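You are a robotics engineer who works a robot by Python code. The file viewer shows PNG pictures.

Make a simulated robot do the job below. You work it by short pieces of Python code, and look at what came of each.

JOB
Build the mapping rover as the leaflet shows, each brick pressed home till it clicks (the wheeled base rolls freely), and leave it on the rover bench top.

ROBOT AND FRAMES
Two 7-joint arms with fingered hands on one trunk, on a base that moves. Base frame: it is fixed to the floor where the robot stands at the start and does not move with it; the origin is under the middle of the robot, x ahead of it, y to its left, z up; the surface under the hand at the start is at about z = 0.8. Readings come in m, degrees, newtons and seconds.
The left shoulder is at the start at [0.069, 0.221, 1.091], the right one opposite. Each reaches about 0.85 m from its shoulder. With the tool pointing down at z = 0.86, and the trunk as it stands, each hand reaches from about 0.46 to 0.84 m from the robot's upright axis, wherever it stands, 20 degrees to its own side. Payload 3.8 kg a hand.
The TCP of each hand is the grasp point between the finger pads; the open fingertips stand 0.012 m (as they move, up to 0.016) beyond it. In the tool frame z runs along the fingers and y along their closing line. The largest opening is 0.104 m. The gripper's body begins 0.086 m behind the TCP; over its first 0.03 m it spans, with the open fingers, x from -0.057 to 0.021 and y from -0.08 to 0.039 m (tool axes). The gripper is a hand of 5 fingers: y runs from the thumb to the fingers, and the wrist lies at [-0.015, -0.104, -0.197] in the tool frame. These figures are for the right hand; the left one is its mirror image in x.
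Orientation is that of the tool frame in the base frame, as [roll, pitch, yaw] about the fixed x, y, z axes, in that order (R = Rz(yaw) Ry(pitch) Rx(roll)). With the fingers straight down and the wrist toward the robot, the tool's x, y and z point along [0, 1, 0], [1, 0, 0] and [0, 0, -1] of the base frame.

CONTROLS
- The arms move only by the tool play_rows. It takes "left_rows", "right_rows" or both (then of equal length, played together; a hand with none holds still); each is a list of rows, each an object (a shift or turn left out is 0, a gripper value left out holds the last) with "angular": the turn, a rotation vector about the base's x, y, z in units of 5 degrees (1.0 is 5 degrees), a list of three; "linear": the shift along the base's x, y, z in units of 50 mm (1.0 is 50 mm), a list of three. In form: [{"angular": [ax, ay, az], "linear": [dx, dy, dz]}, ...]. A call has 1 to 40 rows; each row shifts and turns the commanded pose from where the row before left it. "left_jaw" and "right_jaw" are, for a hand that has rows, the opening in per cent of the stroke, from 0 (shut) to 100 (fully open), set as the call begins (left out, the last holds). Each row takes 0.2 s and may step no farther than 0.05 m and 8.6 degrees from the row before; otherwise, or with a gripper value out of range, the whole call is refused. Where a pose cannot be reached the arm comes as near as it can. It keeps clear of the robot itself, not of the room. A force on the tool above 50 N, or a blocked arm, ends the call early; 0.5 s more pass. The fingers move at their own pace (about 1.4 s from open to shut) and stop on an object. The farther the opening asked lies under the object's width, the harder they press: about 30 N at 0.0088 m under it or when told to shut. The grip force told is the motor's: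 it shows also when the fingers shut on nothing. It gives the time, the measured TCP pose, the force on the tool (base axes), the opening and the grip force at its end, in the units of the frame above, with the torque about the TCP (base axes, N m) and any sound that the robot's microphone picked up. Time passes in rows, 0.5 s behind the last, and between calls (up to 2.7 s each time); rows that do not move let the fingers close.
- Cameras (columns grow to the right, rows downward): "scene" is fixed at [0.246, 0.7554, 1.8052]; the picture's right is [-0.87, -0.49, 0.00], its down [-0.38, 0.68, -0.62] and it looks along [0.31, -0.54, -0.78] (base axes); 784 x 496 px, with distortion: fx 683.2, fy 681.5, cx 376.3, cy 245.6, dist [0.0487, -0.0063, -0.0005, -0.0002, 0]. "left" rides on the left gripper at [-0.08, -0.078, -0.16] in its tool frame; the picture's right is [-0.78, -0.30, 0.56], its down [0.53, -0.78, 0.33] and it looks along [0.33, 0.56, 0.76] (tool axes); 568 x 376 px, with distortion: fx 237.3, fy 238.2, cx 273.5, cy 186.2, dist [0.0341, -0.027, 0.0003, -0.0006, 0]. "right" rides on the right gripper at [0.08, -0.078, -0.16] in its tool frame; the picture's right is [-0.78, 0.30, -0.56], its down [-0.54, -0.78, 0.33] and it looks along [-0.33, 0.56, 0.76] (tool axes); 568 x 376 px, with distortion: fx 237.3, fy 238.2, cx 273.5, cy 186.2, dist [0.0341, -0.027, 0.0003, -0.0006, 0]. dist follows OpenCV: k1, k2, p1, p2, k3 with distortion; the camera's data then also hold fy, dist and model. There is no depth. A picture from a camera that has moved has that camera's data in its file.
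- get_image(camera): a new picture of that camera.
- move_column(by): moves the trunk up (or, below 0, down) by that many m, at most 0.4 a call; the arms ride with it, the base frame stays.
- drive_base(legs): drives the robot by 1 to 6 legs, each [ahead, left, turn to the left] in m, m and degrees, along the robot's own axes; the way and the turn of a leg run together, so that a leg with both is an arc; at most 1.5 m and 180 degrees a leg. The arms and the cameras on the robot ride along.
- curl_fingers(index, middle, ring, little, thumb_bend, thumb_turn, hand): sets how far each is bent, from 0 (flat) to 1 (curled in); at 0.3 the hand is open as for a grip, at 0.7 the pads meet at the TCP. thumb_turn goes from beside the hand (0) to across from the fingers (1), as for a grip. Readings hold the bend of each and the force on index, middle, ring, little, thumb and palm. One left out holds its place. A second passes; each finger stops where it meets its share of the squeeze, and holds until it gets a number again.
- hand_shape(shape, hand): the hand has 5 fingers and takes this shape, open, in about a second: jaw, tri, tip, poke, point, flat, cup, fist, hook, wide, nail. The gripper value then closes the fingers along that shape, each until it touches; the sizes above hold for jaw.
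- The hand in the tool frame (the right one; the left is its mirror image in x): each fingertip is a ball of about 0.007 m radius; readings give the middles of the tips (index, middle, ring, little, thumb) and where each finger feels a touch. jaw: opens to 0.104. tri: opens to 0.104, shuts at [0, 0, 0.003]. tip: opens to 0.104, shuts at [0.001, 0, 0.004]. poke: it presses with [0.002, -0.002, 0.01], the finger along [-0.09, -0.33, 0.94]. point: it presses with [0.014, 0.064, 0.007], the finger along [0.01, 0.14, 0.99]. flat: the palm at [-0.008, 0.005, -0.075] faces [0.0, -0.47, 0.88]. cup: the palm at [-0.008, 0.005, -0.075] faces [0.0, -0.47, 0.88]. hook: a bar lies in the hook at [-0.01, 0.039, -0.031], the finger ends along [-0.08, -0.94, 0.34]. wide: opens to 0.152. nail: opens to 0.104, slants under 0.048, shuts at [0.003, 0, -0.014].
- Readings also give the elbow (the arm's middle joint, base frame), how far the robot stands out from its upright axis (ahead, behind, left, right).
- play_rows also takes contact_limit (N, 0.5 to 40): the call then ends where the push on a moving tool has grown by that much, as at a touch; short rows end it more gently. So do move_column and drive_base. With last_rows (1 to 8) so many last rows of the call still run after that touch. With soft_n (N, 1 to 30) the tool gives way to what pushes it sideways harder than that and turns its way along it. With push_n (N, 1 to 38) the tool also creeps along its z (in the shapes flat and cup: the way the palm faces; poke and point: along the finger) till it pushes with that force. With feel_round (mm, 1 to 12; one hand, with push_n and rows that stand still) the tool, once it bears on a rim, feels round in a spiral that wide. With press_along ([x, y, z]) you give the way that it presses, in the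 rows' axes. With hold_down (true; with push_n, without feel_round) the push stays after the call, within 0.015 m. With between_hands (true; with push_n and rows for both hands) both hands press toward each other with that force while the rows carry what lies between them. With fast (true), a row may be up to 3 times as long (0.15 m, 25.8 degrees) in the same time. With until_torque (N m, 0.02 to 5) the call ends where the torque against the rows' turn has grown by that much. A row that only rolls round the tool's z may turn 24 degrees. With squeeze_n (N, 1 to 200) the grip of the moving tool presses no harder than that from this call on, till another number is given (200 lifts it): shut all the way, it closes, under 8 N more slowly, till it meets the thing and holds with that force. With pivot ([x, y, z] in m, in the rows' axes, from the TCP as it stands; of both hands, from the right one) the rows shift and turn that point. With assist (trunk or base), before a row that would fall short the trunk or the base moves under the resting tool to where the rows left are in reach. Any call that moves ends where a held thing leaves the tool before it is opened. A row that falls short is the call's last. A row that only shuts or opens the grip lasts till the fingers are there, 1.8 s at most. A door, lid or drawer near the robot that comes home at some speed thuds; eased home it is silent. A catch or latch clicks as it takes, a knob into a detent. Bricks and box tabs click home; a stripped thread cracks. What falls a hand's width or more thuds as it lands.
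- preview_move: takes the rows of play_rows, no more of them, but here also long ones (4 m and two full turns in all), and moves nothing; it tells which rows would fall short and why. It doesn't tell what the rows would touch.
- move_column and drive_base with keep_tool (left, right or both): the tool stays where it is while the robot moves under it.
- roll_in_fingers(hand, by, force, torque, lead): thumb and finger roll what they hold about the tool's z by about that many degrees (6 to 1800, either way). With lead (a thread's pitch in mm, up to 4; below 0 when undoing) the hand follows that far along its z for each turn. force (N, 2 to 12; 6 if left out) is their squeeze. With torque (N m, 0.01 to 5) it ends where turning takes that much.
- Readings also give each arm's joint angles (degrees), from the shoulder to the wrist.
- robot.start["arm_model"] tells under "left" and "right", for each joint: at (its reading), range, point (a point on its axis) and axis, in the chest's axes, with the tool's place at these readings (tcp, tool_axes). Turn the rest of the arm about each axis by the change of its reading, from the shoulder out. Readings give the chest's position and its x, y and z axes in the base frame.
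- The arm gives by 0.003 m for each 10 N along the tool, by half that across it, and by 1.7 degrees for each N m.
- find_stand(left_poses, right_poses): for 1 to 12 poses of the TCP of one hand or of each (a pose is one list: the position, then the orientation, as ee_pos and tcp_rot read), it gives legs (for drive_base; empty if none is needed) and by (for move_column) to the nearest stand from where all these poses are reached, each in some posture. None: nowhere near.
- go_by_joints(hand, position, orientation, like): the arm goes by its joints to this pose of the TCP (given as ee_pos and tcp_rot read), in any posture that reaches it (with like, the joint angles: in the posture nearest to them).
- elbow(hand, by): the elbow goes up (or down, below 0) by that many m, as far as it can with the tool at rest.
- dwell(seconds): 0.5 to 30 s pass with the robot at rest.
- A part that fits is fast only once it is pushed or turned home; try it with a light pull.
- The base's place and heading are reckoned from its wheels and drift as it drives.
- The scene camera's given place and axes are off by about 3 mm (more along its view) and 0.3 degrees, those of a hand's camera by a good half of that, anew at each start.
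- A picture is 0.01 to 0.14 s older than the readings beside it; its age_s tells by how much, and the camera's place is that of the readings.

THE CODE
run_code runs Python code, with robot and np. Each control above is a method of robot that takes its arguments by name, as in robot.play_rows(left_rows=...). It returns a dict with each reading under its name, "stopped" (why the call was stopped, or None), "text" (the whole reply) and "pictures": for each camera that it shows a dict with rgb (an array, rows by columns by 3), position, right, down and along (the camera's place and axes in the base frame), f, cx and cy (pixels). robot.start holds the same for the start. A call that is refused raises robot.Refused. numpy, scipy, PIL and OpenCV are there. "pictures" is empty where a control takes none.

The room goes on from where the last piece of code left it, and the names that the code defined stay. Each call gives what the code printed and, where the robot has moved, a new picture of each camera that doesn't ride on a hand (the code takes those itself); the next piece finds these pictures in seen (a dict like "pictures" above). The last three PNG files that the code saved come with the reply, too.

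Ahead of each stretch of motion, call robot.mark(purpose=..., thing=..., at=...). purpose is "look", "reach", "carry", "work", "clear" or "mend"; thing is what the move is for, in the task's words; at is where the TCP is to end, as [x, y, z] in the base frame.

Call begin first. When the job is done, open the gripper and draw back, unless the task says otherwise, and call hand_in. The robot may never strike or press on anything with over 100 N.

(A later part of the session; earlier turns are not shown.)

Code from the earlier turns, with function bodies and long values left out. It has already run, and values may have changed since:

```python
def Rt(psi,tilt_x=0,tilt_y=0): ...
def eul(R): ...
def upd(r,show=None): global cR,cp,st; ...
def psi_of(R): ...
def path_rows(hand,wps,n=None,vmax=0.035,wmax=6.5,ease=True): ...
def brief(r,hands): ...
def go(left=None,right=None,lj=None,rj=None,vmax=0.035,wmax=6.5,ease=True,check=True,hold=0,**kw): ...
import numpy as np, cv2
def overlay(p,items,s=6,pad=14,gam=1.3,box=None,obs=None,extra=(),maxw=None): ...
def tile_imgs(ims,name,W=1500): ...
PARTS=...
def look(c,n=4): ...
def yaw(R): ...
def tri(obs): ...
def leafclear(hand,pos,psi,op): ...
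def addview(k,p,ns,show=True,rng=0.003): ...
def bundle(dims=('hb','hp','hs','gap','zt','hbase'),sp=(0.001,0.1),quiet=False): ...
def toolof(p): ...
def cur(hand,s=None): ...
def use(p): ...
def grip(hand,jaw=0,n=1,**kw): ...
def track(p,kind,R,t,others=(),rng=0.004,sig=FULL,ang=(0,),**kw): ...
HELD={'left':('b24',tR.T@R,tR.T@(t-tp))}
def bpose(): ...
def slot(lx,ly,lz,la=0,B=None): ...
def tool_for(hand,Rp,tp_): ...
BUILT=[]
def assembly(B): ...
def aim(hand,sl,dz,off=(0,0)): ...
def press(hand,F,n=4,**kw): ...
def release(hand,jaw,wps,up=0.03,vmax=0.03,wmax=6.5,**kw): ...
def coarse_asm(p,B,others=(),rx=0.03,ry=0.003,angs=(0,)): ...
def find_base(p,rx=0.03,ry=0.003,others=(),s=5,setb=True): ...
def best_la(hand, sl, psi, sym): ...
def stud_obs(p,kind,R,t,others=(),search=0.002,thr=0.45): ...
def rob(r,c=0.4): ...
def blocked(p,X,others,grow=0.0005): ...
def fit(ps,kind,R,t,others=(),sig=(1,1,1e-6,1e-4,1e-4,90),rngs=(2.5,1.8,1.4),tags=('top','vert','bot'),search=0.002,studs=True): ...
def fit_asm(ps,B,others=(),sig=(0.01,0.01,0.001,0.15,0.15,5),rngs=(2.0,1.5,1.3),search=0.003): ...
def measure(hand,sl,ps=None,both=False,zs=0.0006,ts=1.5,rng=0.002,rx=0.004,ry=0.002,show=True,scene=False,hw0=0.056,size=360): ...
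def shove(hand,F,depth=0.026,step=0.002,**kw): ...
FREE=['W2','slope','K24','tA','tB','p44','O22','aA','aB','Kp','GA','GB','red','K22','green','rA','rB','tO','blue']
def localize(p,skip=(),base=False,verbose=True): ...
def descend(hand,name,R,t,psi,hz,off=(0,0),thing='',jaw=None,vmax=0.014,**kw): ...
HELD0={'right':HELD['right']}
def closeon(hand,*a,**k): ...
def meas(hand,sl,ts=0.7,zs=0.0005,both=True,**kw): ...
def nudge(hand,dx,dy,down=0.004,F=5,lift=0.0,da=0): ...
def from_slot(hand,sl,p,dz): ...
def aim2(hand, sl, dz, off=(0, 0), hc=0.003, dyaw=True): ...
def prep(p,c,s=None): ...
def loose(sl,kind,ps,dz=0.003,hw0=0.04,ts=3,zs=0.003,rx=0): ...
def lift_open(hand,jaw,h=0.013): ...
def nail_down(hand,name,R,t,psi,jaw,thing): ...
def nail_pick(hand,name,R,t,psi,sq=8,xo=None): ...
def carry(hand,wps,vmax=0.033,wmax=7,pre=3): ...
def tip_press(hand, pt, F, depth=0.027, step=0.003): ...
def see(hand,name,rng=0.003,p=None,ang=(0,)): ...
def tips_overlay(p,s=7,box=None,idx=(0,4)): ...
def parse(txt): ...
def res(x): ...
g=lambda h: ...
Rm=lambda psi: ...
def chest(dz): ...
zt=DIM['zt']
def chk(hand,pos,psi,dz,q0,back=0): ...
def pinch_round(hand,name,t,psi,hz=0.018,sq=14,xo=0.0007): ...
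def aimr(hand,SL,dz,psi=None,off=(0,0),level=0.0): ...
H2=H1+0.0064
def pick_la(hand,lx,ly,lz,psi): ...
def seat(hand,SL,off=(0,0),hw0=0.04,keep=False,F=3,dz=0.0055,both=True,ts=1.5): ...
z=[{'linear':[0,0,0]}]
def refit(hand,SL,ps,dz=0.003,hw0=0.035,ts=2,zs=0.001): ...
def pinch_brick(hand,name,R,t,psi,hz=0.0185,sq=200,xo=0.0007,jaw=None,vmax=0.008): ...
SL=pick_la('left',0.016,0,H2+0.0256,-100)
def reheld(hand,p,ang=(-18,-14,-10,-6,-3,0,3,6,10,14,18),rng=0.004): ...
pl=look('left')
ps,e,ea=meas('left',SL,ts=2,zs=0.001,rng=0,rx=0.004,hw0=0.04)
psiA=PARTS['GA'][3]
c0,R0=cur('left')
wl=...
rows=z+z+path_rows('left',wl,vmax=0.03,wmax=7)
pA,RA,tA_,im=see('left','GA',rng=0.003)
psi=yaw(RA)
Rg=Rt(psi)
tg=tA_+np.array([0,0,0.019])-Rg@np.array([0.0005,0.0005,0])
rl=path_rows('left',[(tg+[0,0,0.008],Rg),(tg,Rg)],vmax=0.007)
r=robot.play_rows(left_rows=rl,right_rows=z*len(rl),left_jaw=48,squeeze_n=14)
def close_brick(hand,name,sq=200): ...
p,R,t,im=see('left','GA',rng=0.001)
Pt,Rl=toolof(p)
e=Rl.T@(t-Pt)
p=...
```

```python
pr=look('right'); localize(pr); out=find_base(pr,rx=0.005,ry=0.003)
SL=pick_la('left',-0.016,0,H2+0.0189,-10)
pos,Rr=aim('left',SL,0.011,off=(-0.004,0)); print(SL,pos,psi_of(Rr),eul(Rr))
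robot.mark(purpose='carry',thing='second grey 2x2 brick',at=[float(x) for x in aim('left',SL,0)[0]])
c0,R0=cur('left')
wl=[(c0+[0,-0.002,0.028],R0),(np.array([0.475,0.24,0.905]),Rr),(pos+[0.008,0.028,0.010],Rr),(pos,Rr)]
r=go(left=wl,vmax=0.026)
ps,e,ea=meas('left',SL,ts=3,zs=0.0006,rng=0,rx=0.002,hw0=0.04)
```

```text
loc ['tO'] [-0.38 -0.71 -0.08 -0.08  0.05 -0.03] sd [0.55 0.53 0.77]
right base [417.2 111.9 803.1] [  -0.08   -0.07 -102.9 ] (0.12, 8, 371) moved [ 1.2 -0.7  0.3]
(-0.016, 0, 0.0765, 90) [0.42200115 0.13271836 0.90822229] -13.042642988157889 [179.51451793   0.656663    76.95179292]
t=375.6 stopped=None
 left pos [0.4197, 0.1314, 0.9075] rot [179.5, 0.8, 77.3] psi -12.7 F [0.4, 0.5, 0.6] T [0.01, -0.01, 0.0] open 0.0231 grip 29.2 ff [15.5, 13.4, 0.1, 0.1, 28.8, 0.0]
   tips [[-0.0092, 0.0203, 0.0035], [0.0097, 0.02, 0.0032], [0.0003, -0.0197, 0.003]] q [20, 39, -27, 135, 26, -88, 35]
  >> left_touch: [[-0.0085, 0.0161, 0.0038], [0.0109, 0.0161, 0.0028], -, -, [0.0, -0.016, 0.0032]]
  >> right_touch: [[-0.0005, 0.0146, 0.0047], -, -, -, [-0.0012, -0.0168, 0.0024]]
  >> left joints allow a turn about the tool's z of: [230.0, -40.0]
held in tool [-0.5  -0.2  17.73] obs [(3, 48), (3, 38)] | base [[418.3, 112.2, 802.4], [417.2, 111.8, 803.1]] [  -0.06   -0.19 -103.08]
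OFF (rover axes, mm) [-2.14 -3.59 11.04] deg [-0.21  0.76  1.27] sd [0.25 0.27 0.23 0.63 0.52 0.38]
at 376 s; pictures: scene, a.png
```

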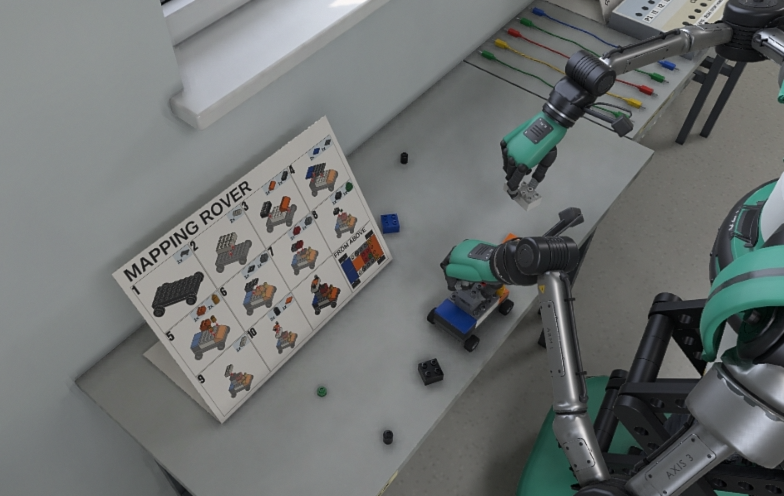

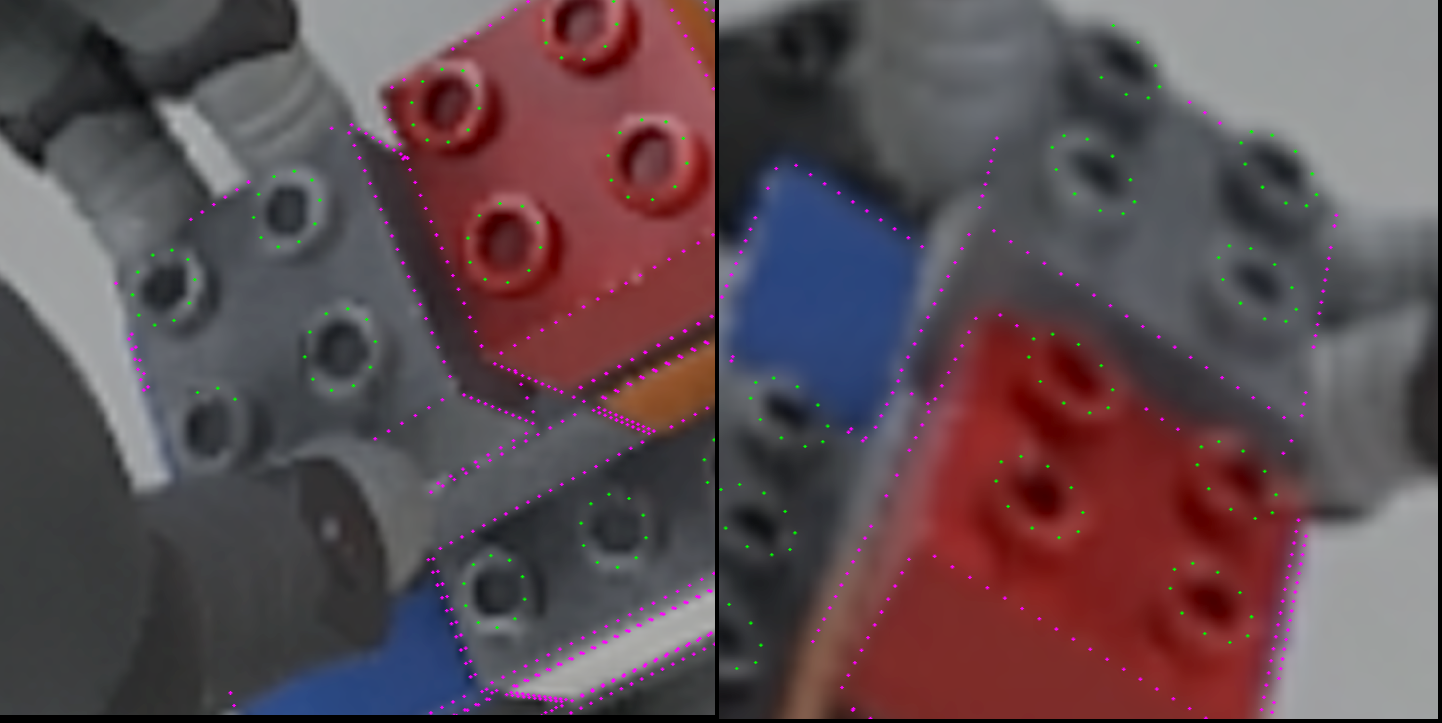

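```python
ps,e,ea=seat('left',SL,off=(-0.0004,0),F=6)
```

```text
t=376.8 stopped=None
 left pos [0.4249, 0.1284, 0.9022] rot [178.9, 1.5, 75.9] psi -14.1 F [0.0, -0.2, -0.7] T [-0.02, 0.02, -0.02] open 0.0229 grip 30.0 ff [14.9, 14.5, 0.0, 0.1, 29.3, 0.1]
   tips [[-0.0092, 0.0203, 0.0035], [0.0103, 0.0202, 0.0039], [0.0003, -0.0197, 0.003]] q [20, 40, -27, 134, 27, -86, 34]
  >> left_touch: [[-0.0089, 0.0163, 0.004], [0.0103, 0.0161, 0.0026], -, -, [-0.0001, -0.0155, 0.0029]]
  >> right_touch: [[0.0001, 0.0154, 0.0035], -, -, -, [0.0003, -0.017, 0.0026]]
  >> left joints allow a turn about the tool's z of: [220.0, -70.0]
held in tool [ 0.07 -0.44 17.8 ] obs [(3, 43), (3, 15)] | base [[418.5, 112.4, 802.4], [417.5, 112.1, 802.8]] [  -0.06   -0.24 -103.21]
OFF (rover axes, mm) [-1.97  1.5   4.91] deg [-0.74 -0.04 -1.12] sd [0.31 0.28 0.28 0.63 0.63 0.48]
e [-0.00196872  0.00149501  0.00491102]
t=377.5 stopped=None
 left pos [0.4218, 0.1279, 0.9012] rot [178.3, 1.5, 76.8] psi -13.2 F [0.2, -1.1, -0.5] T [-0.01, -0.01, 0.0] open 0.0229 grip 30.4 ff [14.9, 14.4, 0.0, 0.1, 29.3, 0.1]
   tips [[-0.0092, 0.0203, 0.0035], [0.0103, 0.0202, 0.0039], [0.0003, -0.0197, 0.003]] q [19, 39, -27, 135, 25, -86, 35]
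  >> left_touch: [[-0.0091, 0.0162, 0.0045], [0.0098, 0.0158, 0.0035], -, -, [-0.0007, -0.0155, 0.0028]]
  >> right_touch: [[0.0003, 0.015, 0.0047], -, -, -, [0.0004, -0.0176, 0.0027]]
  >> left joints allow a turn about the tool's z of: [230.0, -70.0]
held in tool [-0.   -0.36 17.81] obs [(3, 40), (3, 13)] | base [[418.5, 112.3, 802.3], [417.8, 112.2, 802.6]] [  -0.09   -0.15 -103.11]
OFF (rover axes, mm) [0.12 0.15 5.23] deg [ 0.35 -0.17 -0.04] sd [0.33 0.28 0.28 0.64 0.66 0.49]
t=378.8 stopped=None
 left pos [0.4202, 0.1276, 0.8996] rot [178.2, 1.5, 76.8] psi -13.2 F [-0.7, 0.1, 6.0] T [0.04, 0.06, -0.01] open 0.023 grip 29.8 ff [15.4, 14.3, 0.0, 0.0, 30.1, 0.0]
   tips [[-0.0092, 0.0203, 0.0035], [0.0101, 0.0206, 0.003], [0.0003, -0.0197, 0.003]] q [18, 39, -28, 134, 25, -85, 35]
  >> left_touch: [[-0.0088, 0.0162, 0.0047], [0.0101, 0.0155, 0.0029], -, -, [-0.0001, -0.0155, 0.0029]]
  >> right_touch: [[0.0004, 0.0153, 0.004], -, -, -, [0.0003, -0.0168, 0.0031]]
  >> left joints allow a turn about the tool's z of: [230.0, -70.0]
held in tool [-0.13 -0.45 17.36] obs [(3, 27), (4, 6)] | base [[418.5, 111.8, 802.4], [417.4, 111.6, 803.1]] [  -0.09   -0.2  -103.21]
OFF (rover axes, mm) [ 0.23 -0.21  2.98] deg [ 0.63 -0.17  0.62] sd [0.3  0.28 0.24 0.66 0.59 0.5 ]
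at 379 s; pictures: scene, a.png
```

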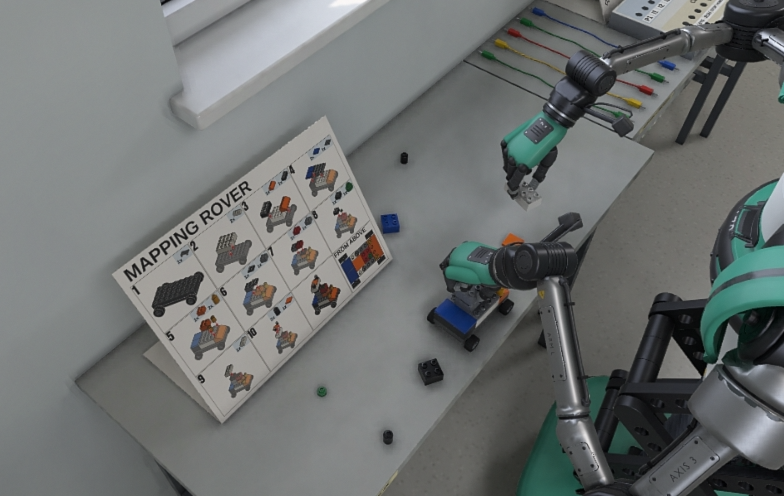

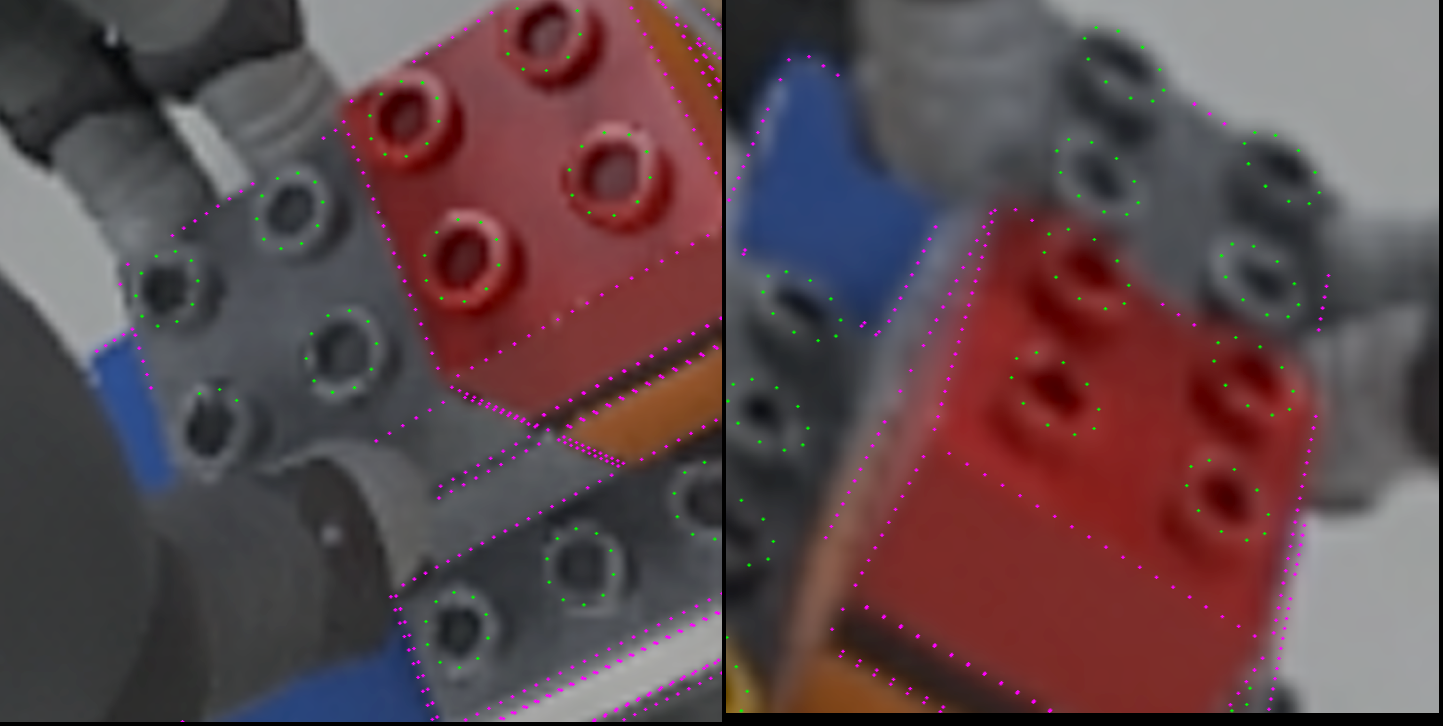

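```python
robot.mark(purpose='work',thing='second grey 2x2 brick',at=[float(x) for x in cur('left')[0]-[0,0,0.003]])
r=shove('left',17,depth=0.022,step=0.002)
ps,e,ea=meas('left',SL,ts=1.5,zs=0.001,rng=0,rx=0.003,hw0=0.04)
```

```text
t=381.0 stopped=stopped in row 9 (left hand): the force on the tool changed by as much as was asked; the commanded pose now lies on the row's line, as far along as the tool got
 left pos [0.4223, 0.1294, 0.895] rot [178.0, 1.5, 76.9] psi -13.0 F [-0.5, 0.1, 3.1] T [-0.02, 0.07, 0.01] open 0.0232 grip 30.0 ff [15.0, 14.1, 0.0, 0.1, 30.0, 0.1]
   tips [[-0.0092, 0.0203, 0.0035], [0.0088, 0.0201, 0.0037], [0.0003, -0.0197, 0.003]] q [18, 40, -27, 134, 25, -84, 35]
  >> left_touch: [[-0.0085, 0.0163, 0.004], [0.0086, 0.0159, 0.0026], -, -, [0.0002, -0.0155, 0.0025]]
  >> right_touch: [[0.0006, 0.0146, 0.0033], -, -, -, [0.0002, -0.0169, 0.003]]
  >> left joints allow a turn about the tool's z of: [220.0, -70.0]
  >> heard: click
  >> stopped in row 9 (left hand): the force on the tool changed by as much as was asked; the commanded pose now lies on the row's line, as far along as the tool got
held in tool [ 0.09 -0.84 17.3 ] obs [(3, 21), (2, 7)] | base [[418.8, 113.1, 802.3], [417.9, 112.7, 802.7]] [  -0.1   -0.2 -103.2]
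OFF (rover axes, mm) [-0.33  0.21 -0.62] deg [-0.23  0.71  0.28] sd [0.42 0.33 0.33 0.78 0.76 0.55]
at 381 s; pictures: scene, a.png
```

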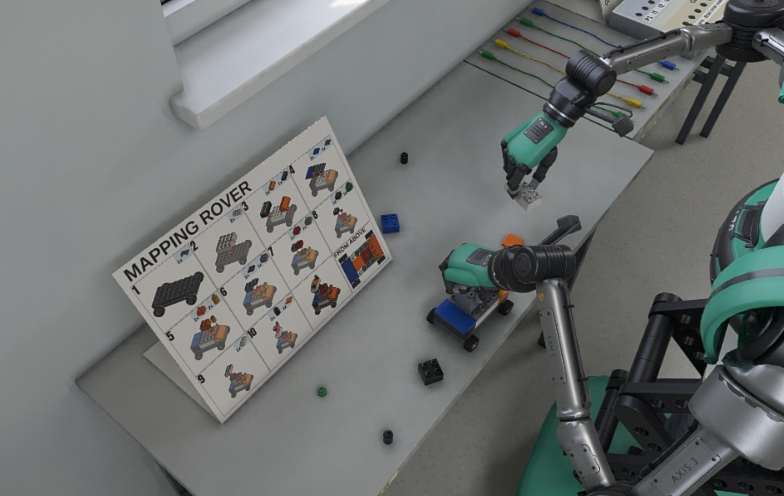

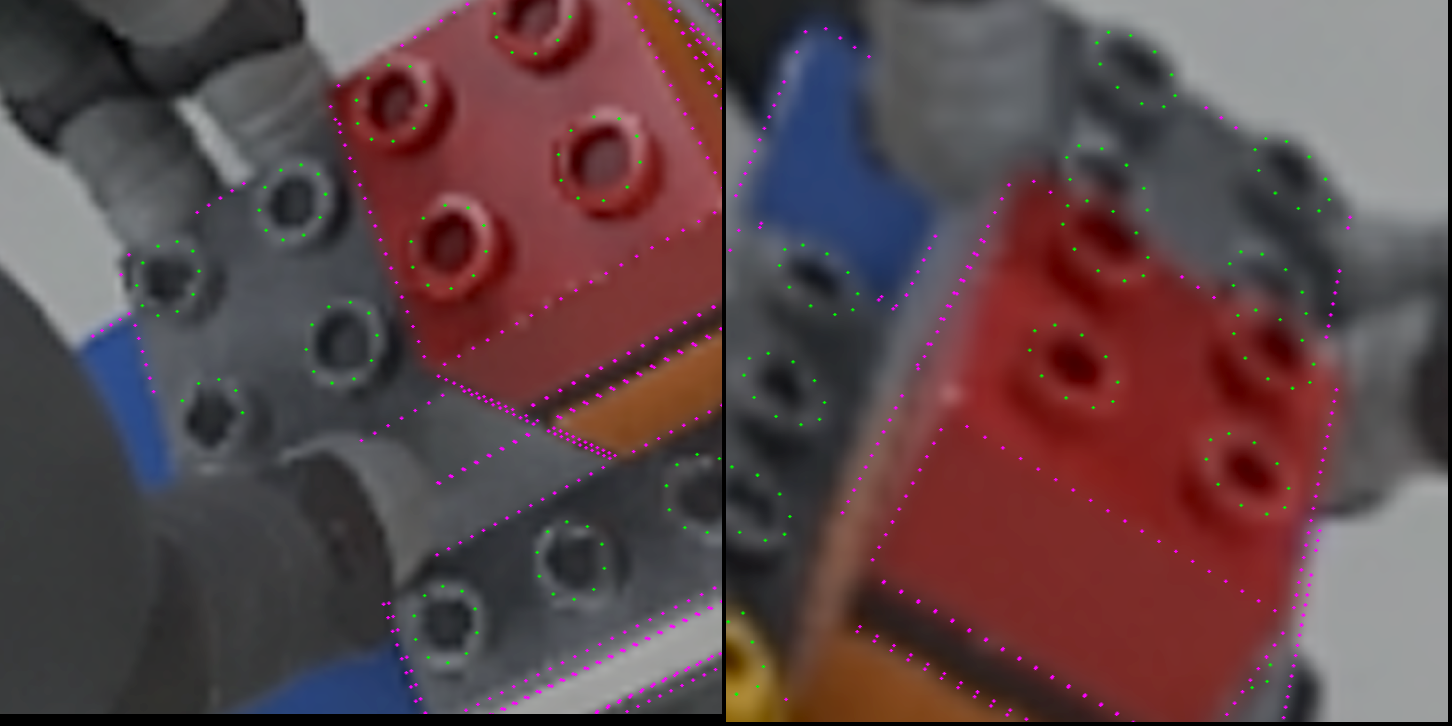

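```python
BUILT.append(('GA','b22',-0.016,0,H2+0.0185,0)); HELD.pop('left',None)
tK=np.array([PARTS['K22'][1],PARTS['K22'][2],zt]); psiK=PARTS['K22'][3]-90
robot.mark(purpose='reach',thing='black 2x2 brick',at=[float(tK[0]),float(tK[1]),zt+0.019])
use(ps[0]); c0,R0=cur('left')
wl=[(c0+[0,0.001,0.012],R0),(c0+[0.001,0.008,0.028],R0),(np.array([0.43,0.20,0.915]),Rt(-26)),(tK+[0,-0.004,0.07],Rt(psiK+2)),(tK+[0,0,0.043],Rt(psiK))]
rows=z+z+path_rows('left',wl,vmax=0.024,wmax=6)
print(robot.preview_move(left_rows=rows)['text'][:60])
r=robot.play_rows(left_rows=rows,left_jaw=48,squeeze_n=200); upd(r); brief(r,['left'])
pK,RK,tK,im=see('left','K22',rng=0.003); print(tK,yaw(RK))
tile_imgs([im],'o.png')
```

```text
every row is in reach
left fingertips at the last pose, as n
t=384.9 stopped=None
 left pos [0.4266, 0.2471, 0.8447] rot [-179.7, 0.1, 49.5] psi -40.5 F [-0.4, 0.3, -0.1] T [-0.02, 0.03, -0.02] open 0.0499 grip 0.0 ff [0.0, 0.1, 0.0, 0.0, 0.1, 0.0]
   tips [[-0.0075, 0.0318, 0.0039], [0.0089, 0.0321, 0.0033], [0.0001, -0.0336, 0.0027]] q [2, 56, -7, 120, 63, -62, -14]
  >> right_touch: [[0.0003, 0.0149, 0.0039], -, -, -, [0.0, -0.0174, 0.0028]]
  >> left joints allow a turn about the tool's z of: [180.0, -130.0]
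localize: nothing
K22 shift [-0.5  0. ] -0.1 (0.08, [4], [78]) in tool [ 1.8 -1.2 42.1] psi -40.5
[0.42728568 0.24835446 0.80191544] 49.4052598256762
at 385 s; pictures: scene, o.png
```

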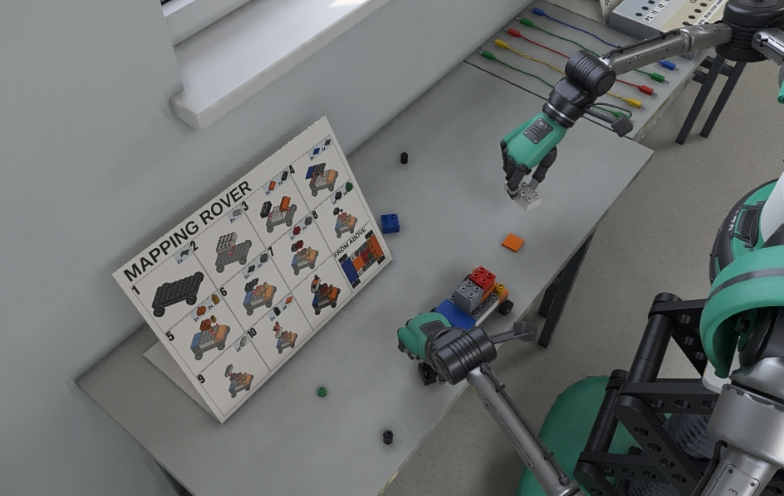

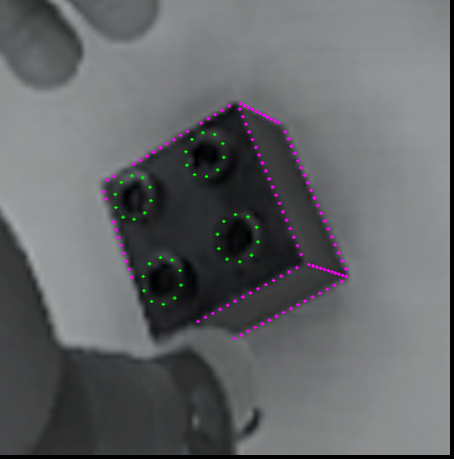

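```python
p=pinch_brick('left','K22',RK,tK,yaw(RK)-90,hz=0.019,xo=-0.0003)
pr=look('right'); localize(pr); out=find_base(pr,rx=0.005,ry=0.003)
SL=pick_la('left',-0.016,0,H2+0.0375,-10)
pos,Rr=aim('left',SL,0.011,off=(-0.004,0)); print(SL,pos,psi_of(Rr),eul(Rr))
robot.mark(purpose='carry',thing='black 2x2 brick',at=[float(x) for x in aim('left',SL,0)[0]])
c0,R0=cur('left')
wl=[(c0+[0,0,0.03],R0),(np.array([0.43,0.225,0.905]),Rt(-26)),(pos+[0.005,0.034,0.010],Rr),(pos,Rr)]
r=go(left=wl,vmax=0.022)
ps,e,ea=meas('left',SL,ts=3,zs=0.0006,rng=0,rx=0.002,hw0=0.04)
```

```text
t=386.3 stopped=None
 left pos [0.4254, 0.2521, 0.8197] rot [-179.5, 0.1, 49.5] psi -40.5 F [-0.2, -0.3, 0.6] T [-0.04, 0.0, 0.03] open 0.0499 grip 0.0 ff [0.1, 0.0, 0.0, 0.0, 0.0, 0.0]
   tips [[-0.0075, 0.0318, 0.0039], [0.0089, 0.0321, 0.0033], [0.0001, -0.0336, 0.0027]] q [1, 54, -8, 117, 62, -60, -16]
  >> right_touch: [[-0.0002, 0.015, 0.0041], -, -, -, [0.0006, -0.0171, 0.0032]]
  >> left joints allow a turn about the tool's z of: [180.0, -140.0]
localize: nothing
K22 shift [-0.  -0.2] -0.1 (0.08, [4], [89]) in tool [-1.4  1.9 18.5] psi -40.5
t=387.8 stopped=None
 left pos [0.4254, 0.2521, 0.82] rot [-179.5, 0.0, 49.5] psi -40.5 F [-0.5, 0.1, 0.4] T [-0.01, 0.03, -0.01] open 0.0263 grip 29.9 ff [6.2, 4.1, 0.0, 0.0, 10.2, 0.0]
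   tips [[-0.0097, 0.0175, 0.0043], [0.009, 0.0205, 0.0032], [0.0012, -0.0225, 0.0035]] q [1, 54, -8, 118, 62, -60, -16]
  >> left_mean force: [0.04, -0.09, 0.23]
  >> left_touch: [[-0.0078, 0.0134, 0.0037], [0.0098, 0.0158, 0.0032], -, -, [-0.0001, -0.0176, 0.0037]]
  >> right_mean force: [-0.13, -0.03, -0.22]
  >> right_touch: [[-0.0001, 0.015, 0.004], -, -, -, [-0.0011, -0.0167, 0.0032]]
  >> left joints allow a turn about the tool's z of: [180.0, -140.0]
localize: nothing
held [-0.6 -2.3 18.4] [ 0.3 -0.2 45.7] (0.07, [2], [63])
loc ['tO'] [-0.1  -0.94 -0.03 -0.1   0.02 -0.04] sd [0.55 0.53 0.77]
right base [417.4 112.9 802. ] [  -0.12   -0.06 -102.86] (0.12, 11, 377) moved [ 0.6 -1.3 -0.4]
(-0.016, 0, 0.09509999999999999, 180) [0.42462823 0.13272758 0.92642965] -9.100354343847213 [-179.74641625    0.39941566   80.90141342]
t=390.7 stopped=None
 left pos [0.4232, 0.1307, 0.9281] rot [179.8, 0.3, 80.6] psi -9.4 F [0.6, 0.2, -0.4] T [-0.02, 0.03, 0.01] open 0.0215 grip 30.3 ff [17.0, 12.3, 0.0, 0.0, 29.1, 0.0]
   tips [[-0.0104, 0.0183, 0.0042], [0.0074, 0.0186, 0.0036], [-0.0013, -0.0219, 0.0031]] q [26, 39, -29, 135, 26, -94, 39]
  >> left_touch: [[-0.0083, 0.0142, 0.0039], [0.0078, 0.0154, 0.0029], -, -, [-0.0012, -0.0171, 0.0038]]
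  >> right_touch: [[0.0004, 0.0157, 0.0044], -, -, -, [-0.0005, -0.0172, 0.0033]]
  >> left joints allow a turn about the tool's z of: [230.0, -30.0]
held in tool [-1.77 -1.9  18.18] obs [(1, 64), (3, 43)] | base [[417.7, 113.4, 802.4], [417.8, 113.3, 801.3]] [  -0.08   -0.13 -103.1 ]
OFF (rover axes, mm) [-0.25 -1.34 11.68] deg [-0.48  1.84  0.98] sd [0.24 0.27 0.27 0.62 0.55 0.5 ]
at 391 s; pictures: scene, o.png, a.png
```

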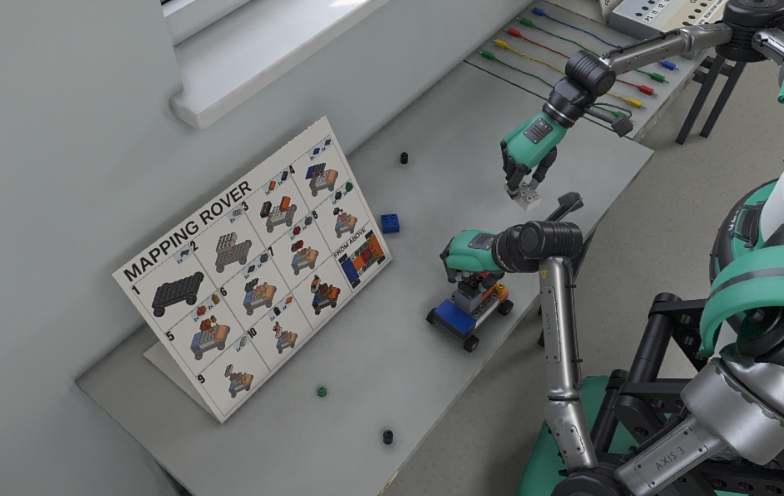

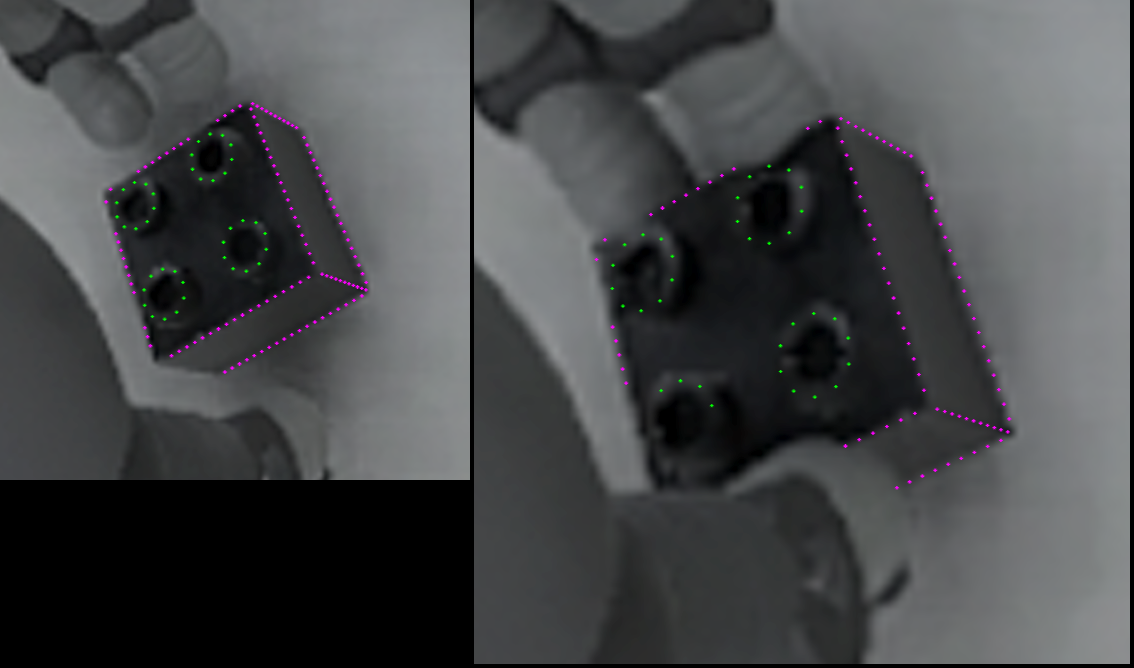

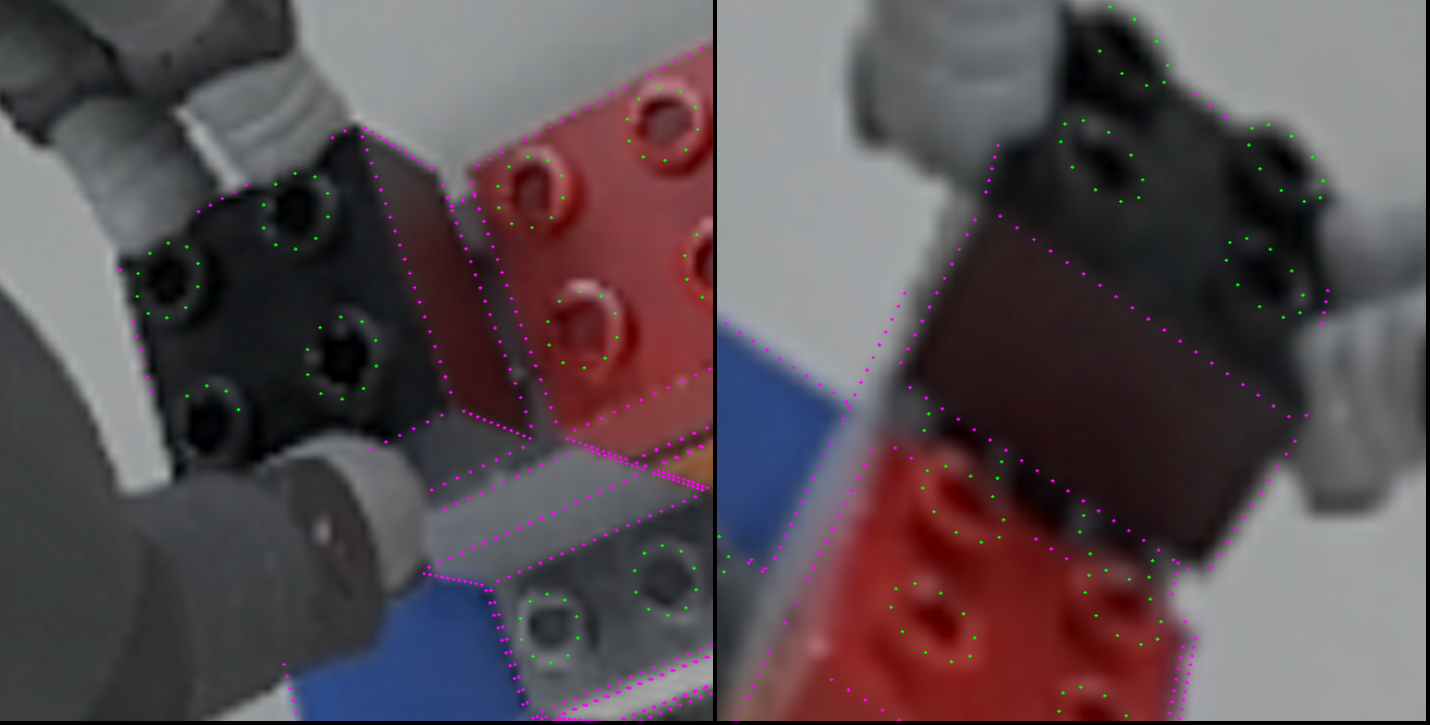

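```python
HELD0['left']=HELD['left']
ps,e,ea=seat('left',SL,off=(-0.0009,0),F=6,dz=0.0052)
```

```text
t=391.8 stopped=None
 left pos [0.4241, 0.1325, 0.9206] rot [179.5, 2.0, 80.0] psi -10.0 F [0.7, -0.4, 0.9] T [-0.01, -0.01, 0.02] open 0.0215 grip 30.0 ff [17.4, 12.4, 0.0, 0.0, 29.4, 0.0]
   tips [[-0.0104, 0.0183, 0.0042], [0.0074, 0.0186, 0.0036], [-0.0013, -0.0219, 0.0031]] q [23, 40, -28, 135, 28, -90, 39]
  >> left_touch: [[-0.0094, 0.0134, 0.0037], [0.0065, 0.015, 0.0032], -, -, [-0.0027, -0.0172, 0.0031]]
  >> right_touch: [[-0.0007, 0.0145, 0.004], -, -, -, [-0.0006, -0.0171, 0.0039]]
  >> left joints allow a turn about the tool's z of: [230.0, -40.0]
held in tool [-1.74 -2.08 18.15] obs [(1, 63), (3, 34)] | base [[418.6, 113.1, 802.8], [417.6, 112.8, 801.6]] [  -0.05   -0.2  -103.12]
OFF (rover axes, mm) [-2.21 -0.47  4.53] deg [-0.96  0.5   0.2 ] sd [0.2  0.23 0.24 0.54 0.47 0.47]
e [-0.00221045 -0.00047274  0.00452889]
t=392.4 stopped=None
 left pos [0.4254, 0.1315, 0.9202] rot [178.9, 2.6, 80.0] psi -10.0 F [-0.7, 0.9, 0.7] T [-0.01, 0.02, 0.01] open 0.0215 grip 30.0 ff [16.9, 12.2, 0.1, 0.0, 30.0, 0.1]
   tips [[-0.0104, 0.0183, 0.0042], [0.0074, 0.0186, 0.0036], [-0.0013, -0.0219, 0.0031]] q [23, 40, -27, 135, 28, -89, 39]
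  >> left_touch: [[-0.0094, 0.0144, 0.0038], [0.0065, 0.015, 0.0029], -, -, [-0.0023, -0.0166, 0.0025]]
  >> right_touch: [[0.0009, 0.0149, 0.0041], -, -, -, [-0.0006, -0.0165, 0.0028]]
  >> left joints allow a turn about the tool's z of: [230.0, -40.0]
held in tool [-1.79 -1.97 18.06] obs [(1, 59), (3, 35)] | base [[418.2, 111.5, 802.4], [417.5, 111.5, 801.2]] [  -0.07   -0.25 -103.2 ]
OFF (rover axes, mm) [-2.02  0.27  4.76] deg [ 0.31 -0.33  0.78] sd [0.21 0.25 0.29 0.57 0.49 0.46]
t=394.0 stopped=stopped in row 5 (left hand): the force on the tool changed by as much as was asked; the commanded pose now lies on the row's line, as far along as the tool got
 left pos [0.425, 0.1315, 0.9202] rot [178.8, 2.7, 80.0] psi -9.9 F [-0.4, -0.1, 2.7] T [0.0, 0.02, -0.01] open 0.0205 grip 30.1 ff [18.5, 12.8, 0.0, 0.1, 31.3, 0.0]
   tips [[-0.0124, 0.0177, 0.0041], [0.0074, 0.0186, 0.0036], [-0.0026, -0.0214, 0.003]] q [22, 40, -27, 135, 28, -89, 39]
  >> left_touch: [[-0.0121, 0.0136, 0.004], [0.0077, 0.0142, 0.0026], -, -, [-0.0017, -0.0172, 0.0032]]
  >> right_touch: [[0.0002, 0.0148, 0.0042], -, -, -, [0.0002, -0.0174, 0.004]]
  >> left joints allow a turn about the tool's z of: [230.0, -40.0]
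  >> stopped in row 5 (left hand): the force on the tool changed by as much as was asked; the commanded pose now lies on the row's line, as far along as the tool got
held in tool [-3.15 -2.49 18.  ] obs [(3, 61), (3, 29)] | base [[418.1, 110.2, 802.3], [417.1, 110.3, 801.3]] [  -0.01   -0.16 -103.13]
OFF (rover axes, mm) [-1.71 -0.38  4.94] deg [-0.31 -1.65 -2.32] sd [0.2  0.22 0.24 0.49 0.45 0.37]
at 394 s; pictures: scene, a.png
```

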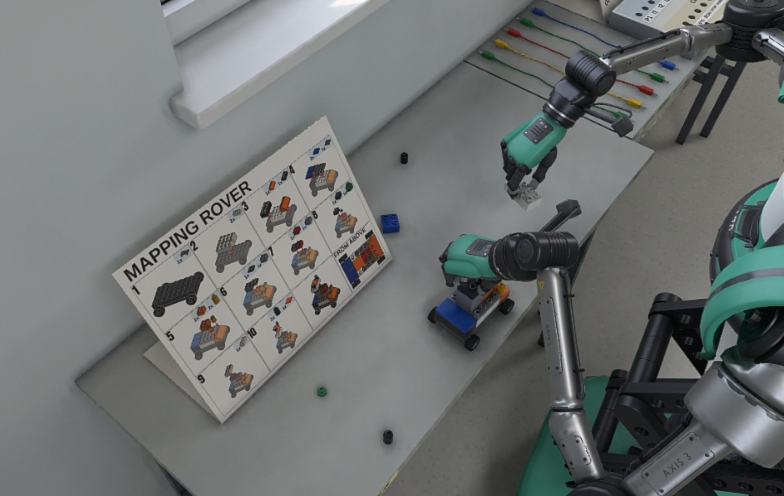

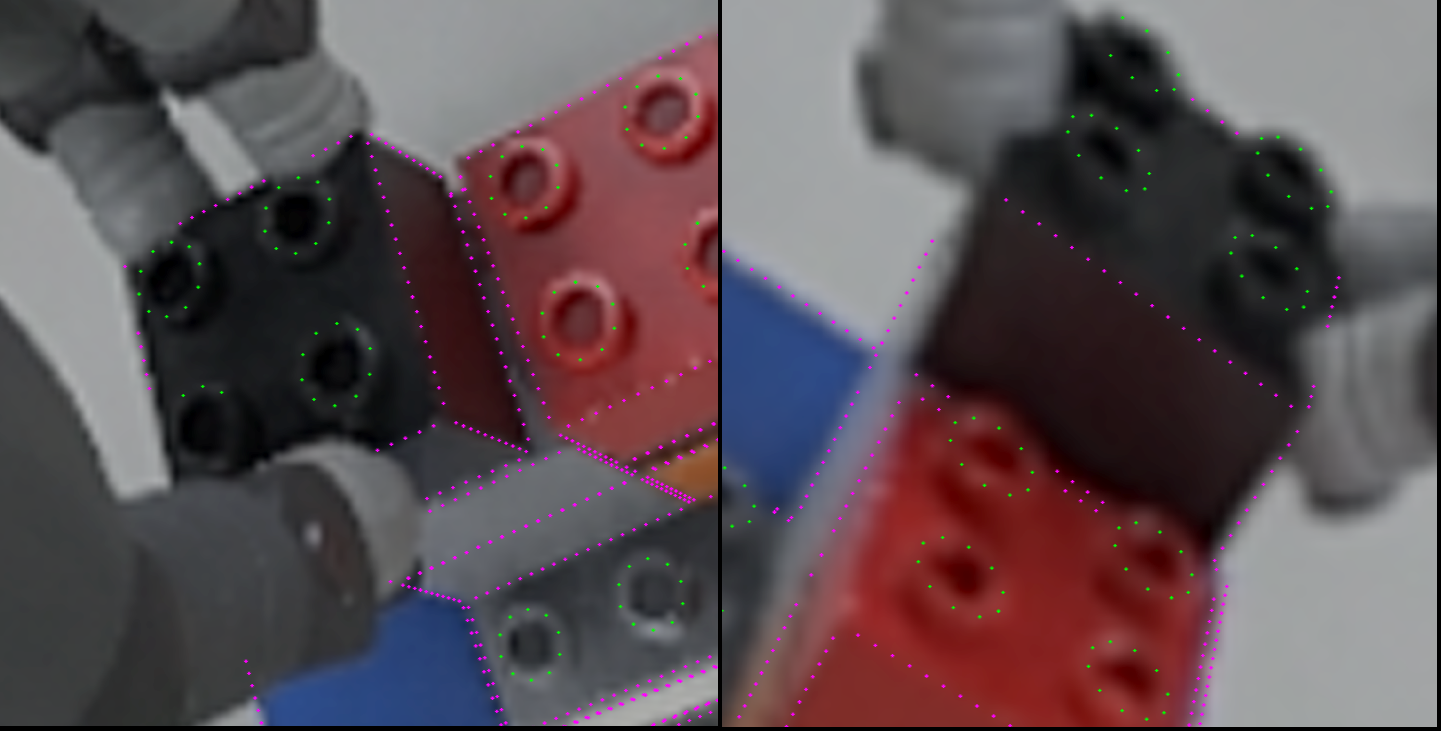

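```python
SL=(SL[0],SL[1],H2+0.0383,SL[3])
r=nudge('left',0.0016,0.0003,down=0.005,F=5,da=2.0,lift=0.0018)
HELD0['left']=HELD['left']
ps,e,ea=meas('left',SL,ts=2.5,zs=0.0006,rng=0,rx=0.002,hw0=0.04)
```

```text
t=395.8 stopped=stopped in row 6 (left hand): the force on the tool changed by as much as was asked; the commanded pose now lies on the row's line, as far along as the tool got
 left pos [0.425, 0.1299, 0.9219] rot [178.8, 2.6, 81.8] psi -8.1 F [0.8, 0.3, 2.1] T [0.03, 0.02, -0.03] open 0.0198 grip 30.2 ff [19.5, 12.8, 0.0, 0.0, 31.7, 0.0]
   tips [[-0.0142, 0.0159, 0.0044], [0.0072, 0.0189, 0.0047], [-0.0026, -0.0214, 0.003]] q [23, 39, -28, 135, 26, -90, 40]
  >> left_touch: [[-0.0142, 0.0124, 0.0041], [0.0082, 0.0149, 0.0039], -, -, [-0.0022, -0.0177, 0.0034]]
  >> right_touch: [[0.0003, 0.0145, 0.0041], -, -, -, [-0.0005, -0.0172, 0.0028]]
  >> left joints allow a turn about the tool's z of: [230.0, -30.0]
  >> stopped in row 6 (left hand): the force on the tool changed by as much as was asked; the commanded pose now lies on the row's line, as far along as the tool got
held in tool [-3.81 -2.64 18.12] obs [(3, 60), (3, 28)] | base [[417.6, 107.9, 802.5], [416.6, 107.8, 801.3]] [  -0.19   -0.24 -103.25]
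OFF (rover axes, mm) [-1.88  0.62  4.69] deg [ 0.64 -1.68 -1.37] sd [0.19 0.22 0.22 0.53 0.42 0.38]
at 396 s; pictures: scene, a.png
```

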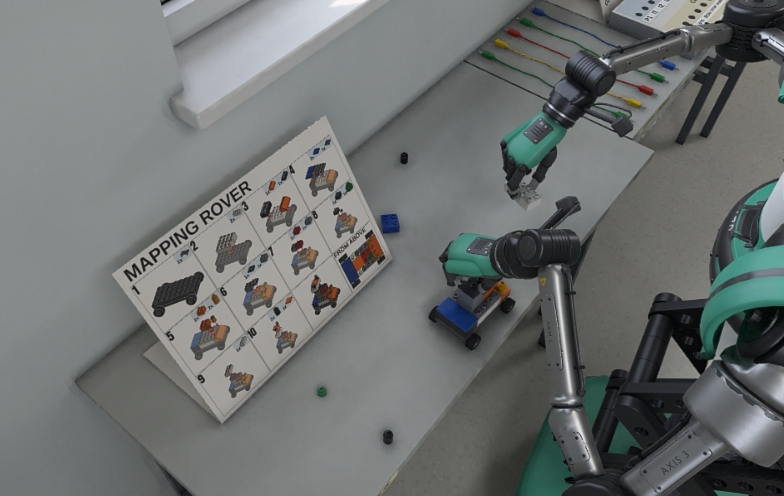

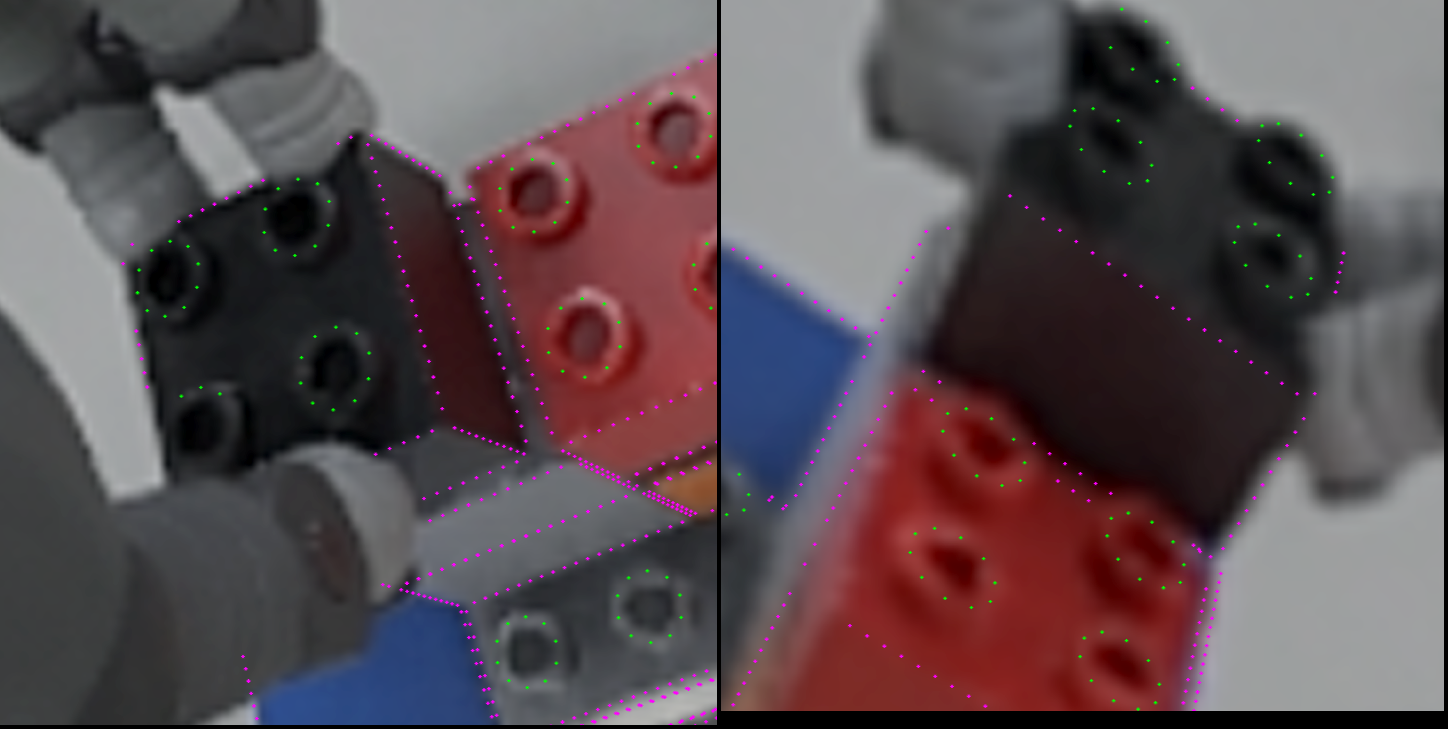

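```python
robot.mark(purpose='mend',thing='black 2x2 brick',at=[float(x) for x in aim('left',SL,0.003)[0]])
r=robot.play_rows(left_rows=[{'linear':[0,0,0.0014/0.05]}]*2,squeeze_n=20); upd(r); brief(r,['left'])
pl=look('left'); localize(pl); reheld('left',pl,ang=(-6,-3,0,3,6),rng=0.002)
ps,e,ea=meas('left',SL,ts=2.5,zs=0.0006,rng=0,rx=0.002,hw0=0.04)
```

```text
t=396.8 stopped=None
 left pos [0.4248, 0.1297, 0.9233] rot [178.7, 2.7, 81.8] psi -8.1 F [0.1, 0.0, 0.3] T [0.01, -0.01, 0.0] open 0.0208 grip 20.4 ff [14.2, 7.8, 0.0, 0.0, 21.9, 0.0]
   tips [[-0.0086, 0.018, 0.0037], [0.0076, 0.0179, 0.0035], [-0.0035, -0.0222, 0.0025]] q [23, 39, -28, 135, 26, -91, 41]
  >> left_touch: [[-0.0095, 0.0147, 0.0045], [0.0082, 0.0133, 0.003], -, -, [-0.0037, -0.017, 0.0029]]
  >> right_touch: [[-0.0002, 0.0155, 0.0043], -, -, -, [0.0005, -0.017, 0.0031]]
  >> left joints allow a turn about the tool's z of: [230.0, -30.0]
loc ['tO', 'blue'] [-0.68 -0.03 -0.67  0.02  0.14 -0.01] sd [0.46 0.54 0.51]
reheld [-4.  -2.5 18.2] [ 0.4  5.3 85.1] (0.09, [2], [62])
held in tool [-3.71 -2.16 18.5 ] obs [(2, 61), (3, 57)] | base [[416.5, 104.1, 802.9], [415.5, 103.7, 801.4]] [  -0.12   -0.25 -103.2 ]
OFF (rover axes, mm) [-5.55  0.65  6.55] deg [ 0.45 -4.32  7.88] sd [0.2  0.22 0.24 0.51 0.54 0.43]
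at 397 s; pictures: scene, a.png
```

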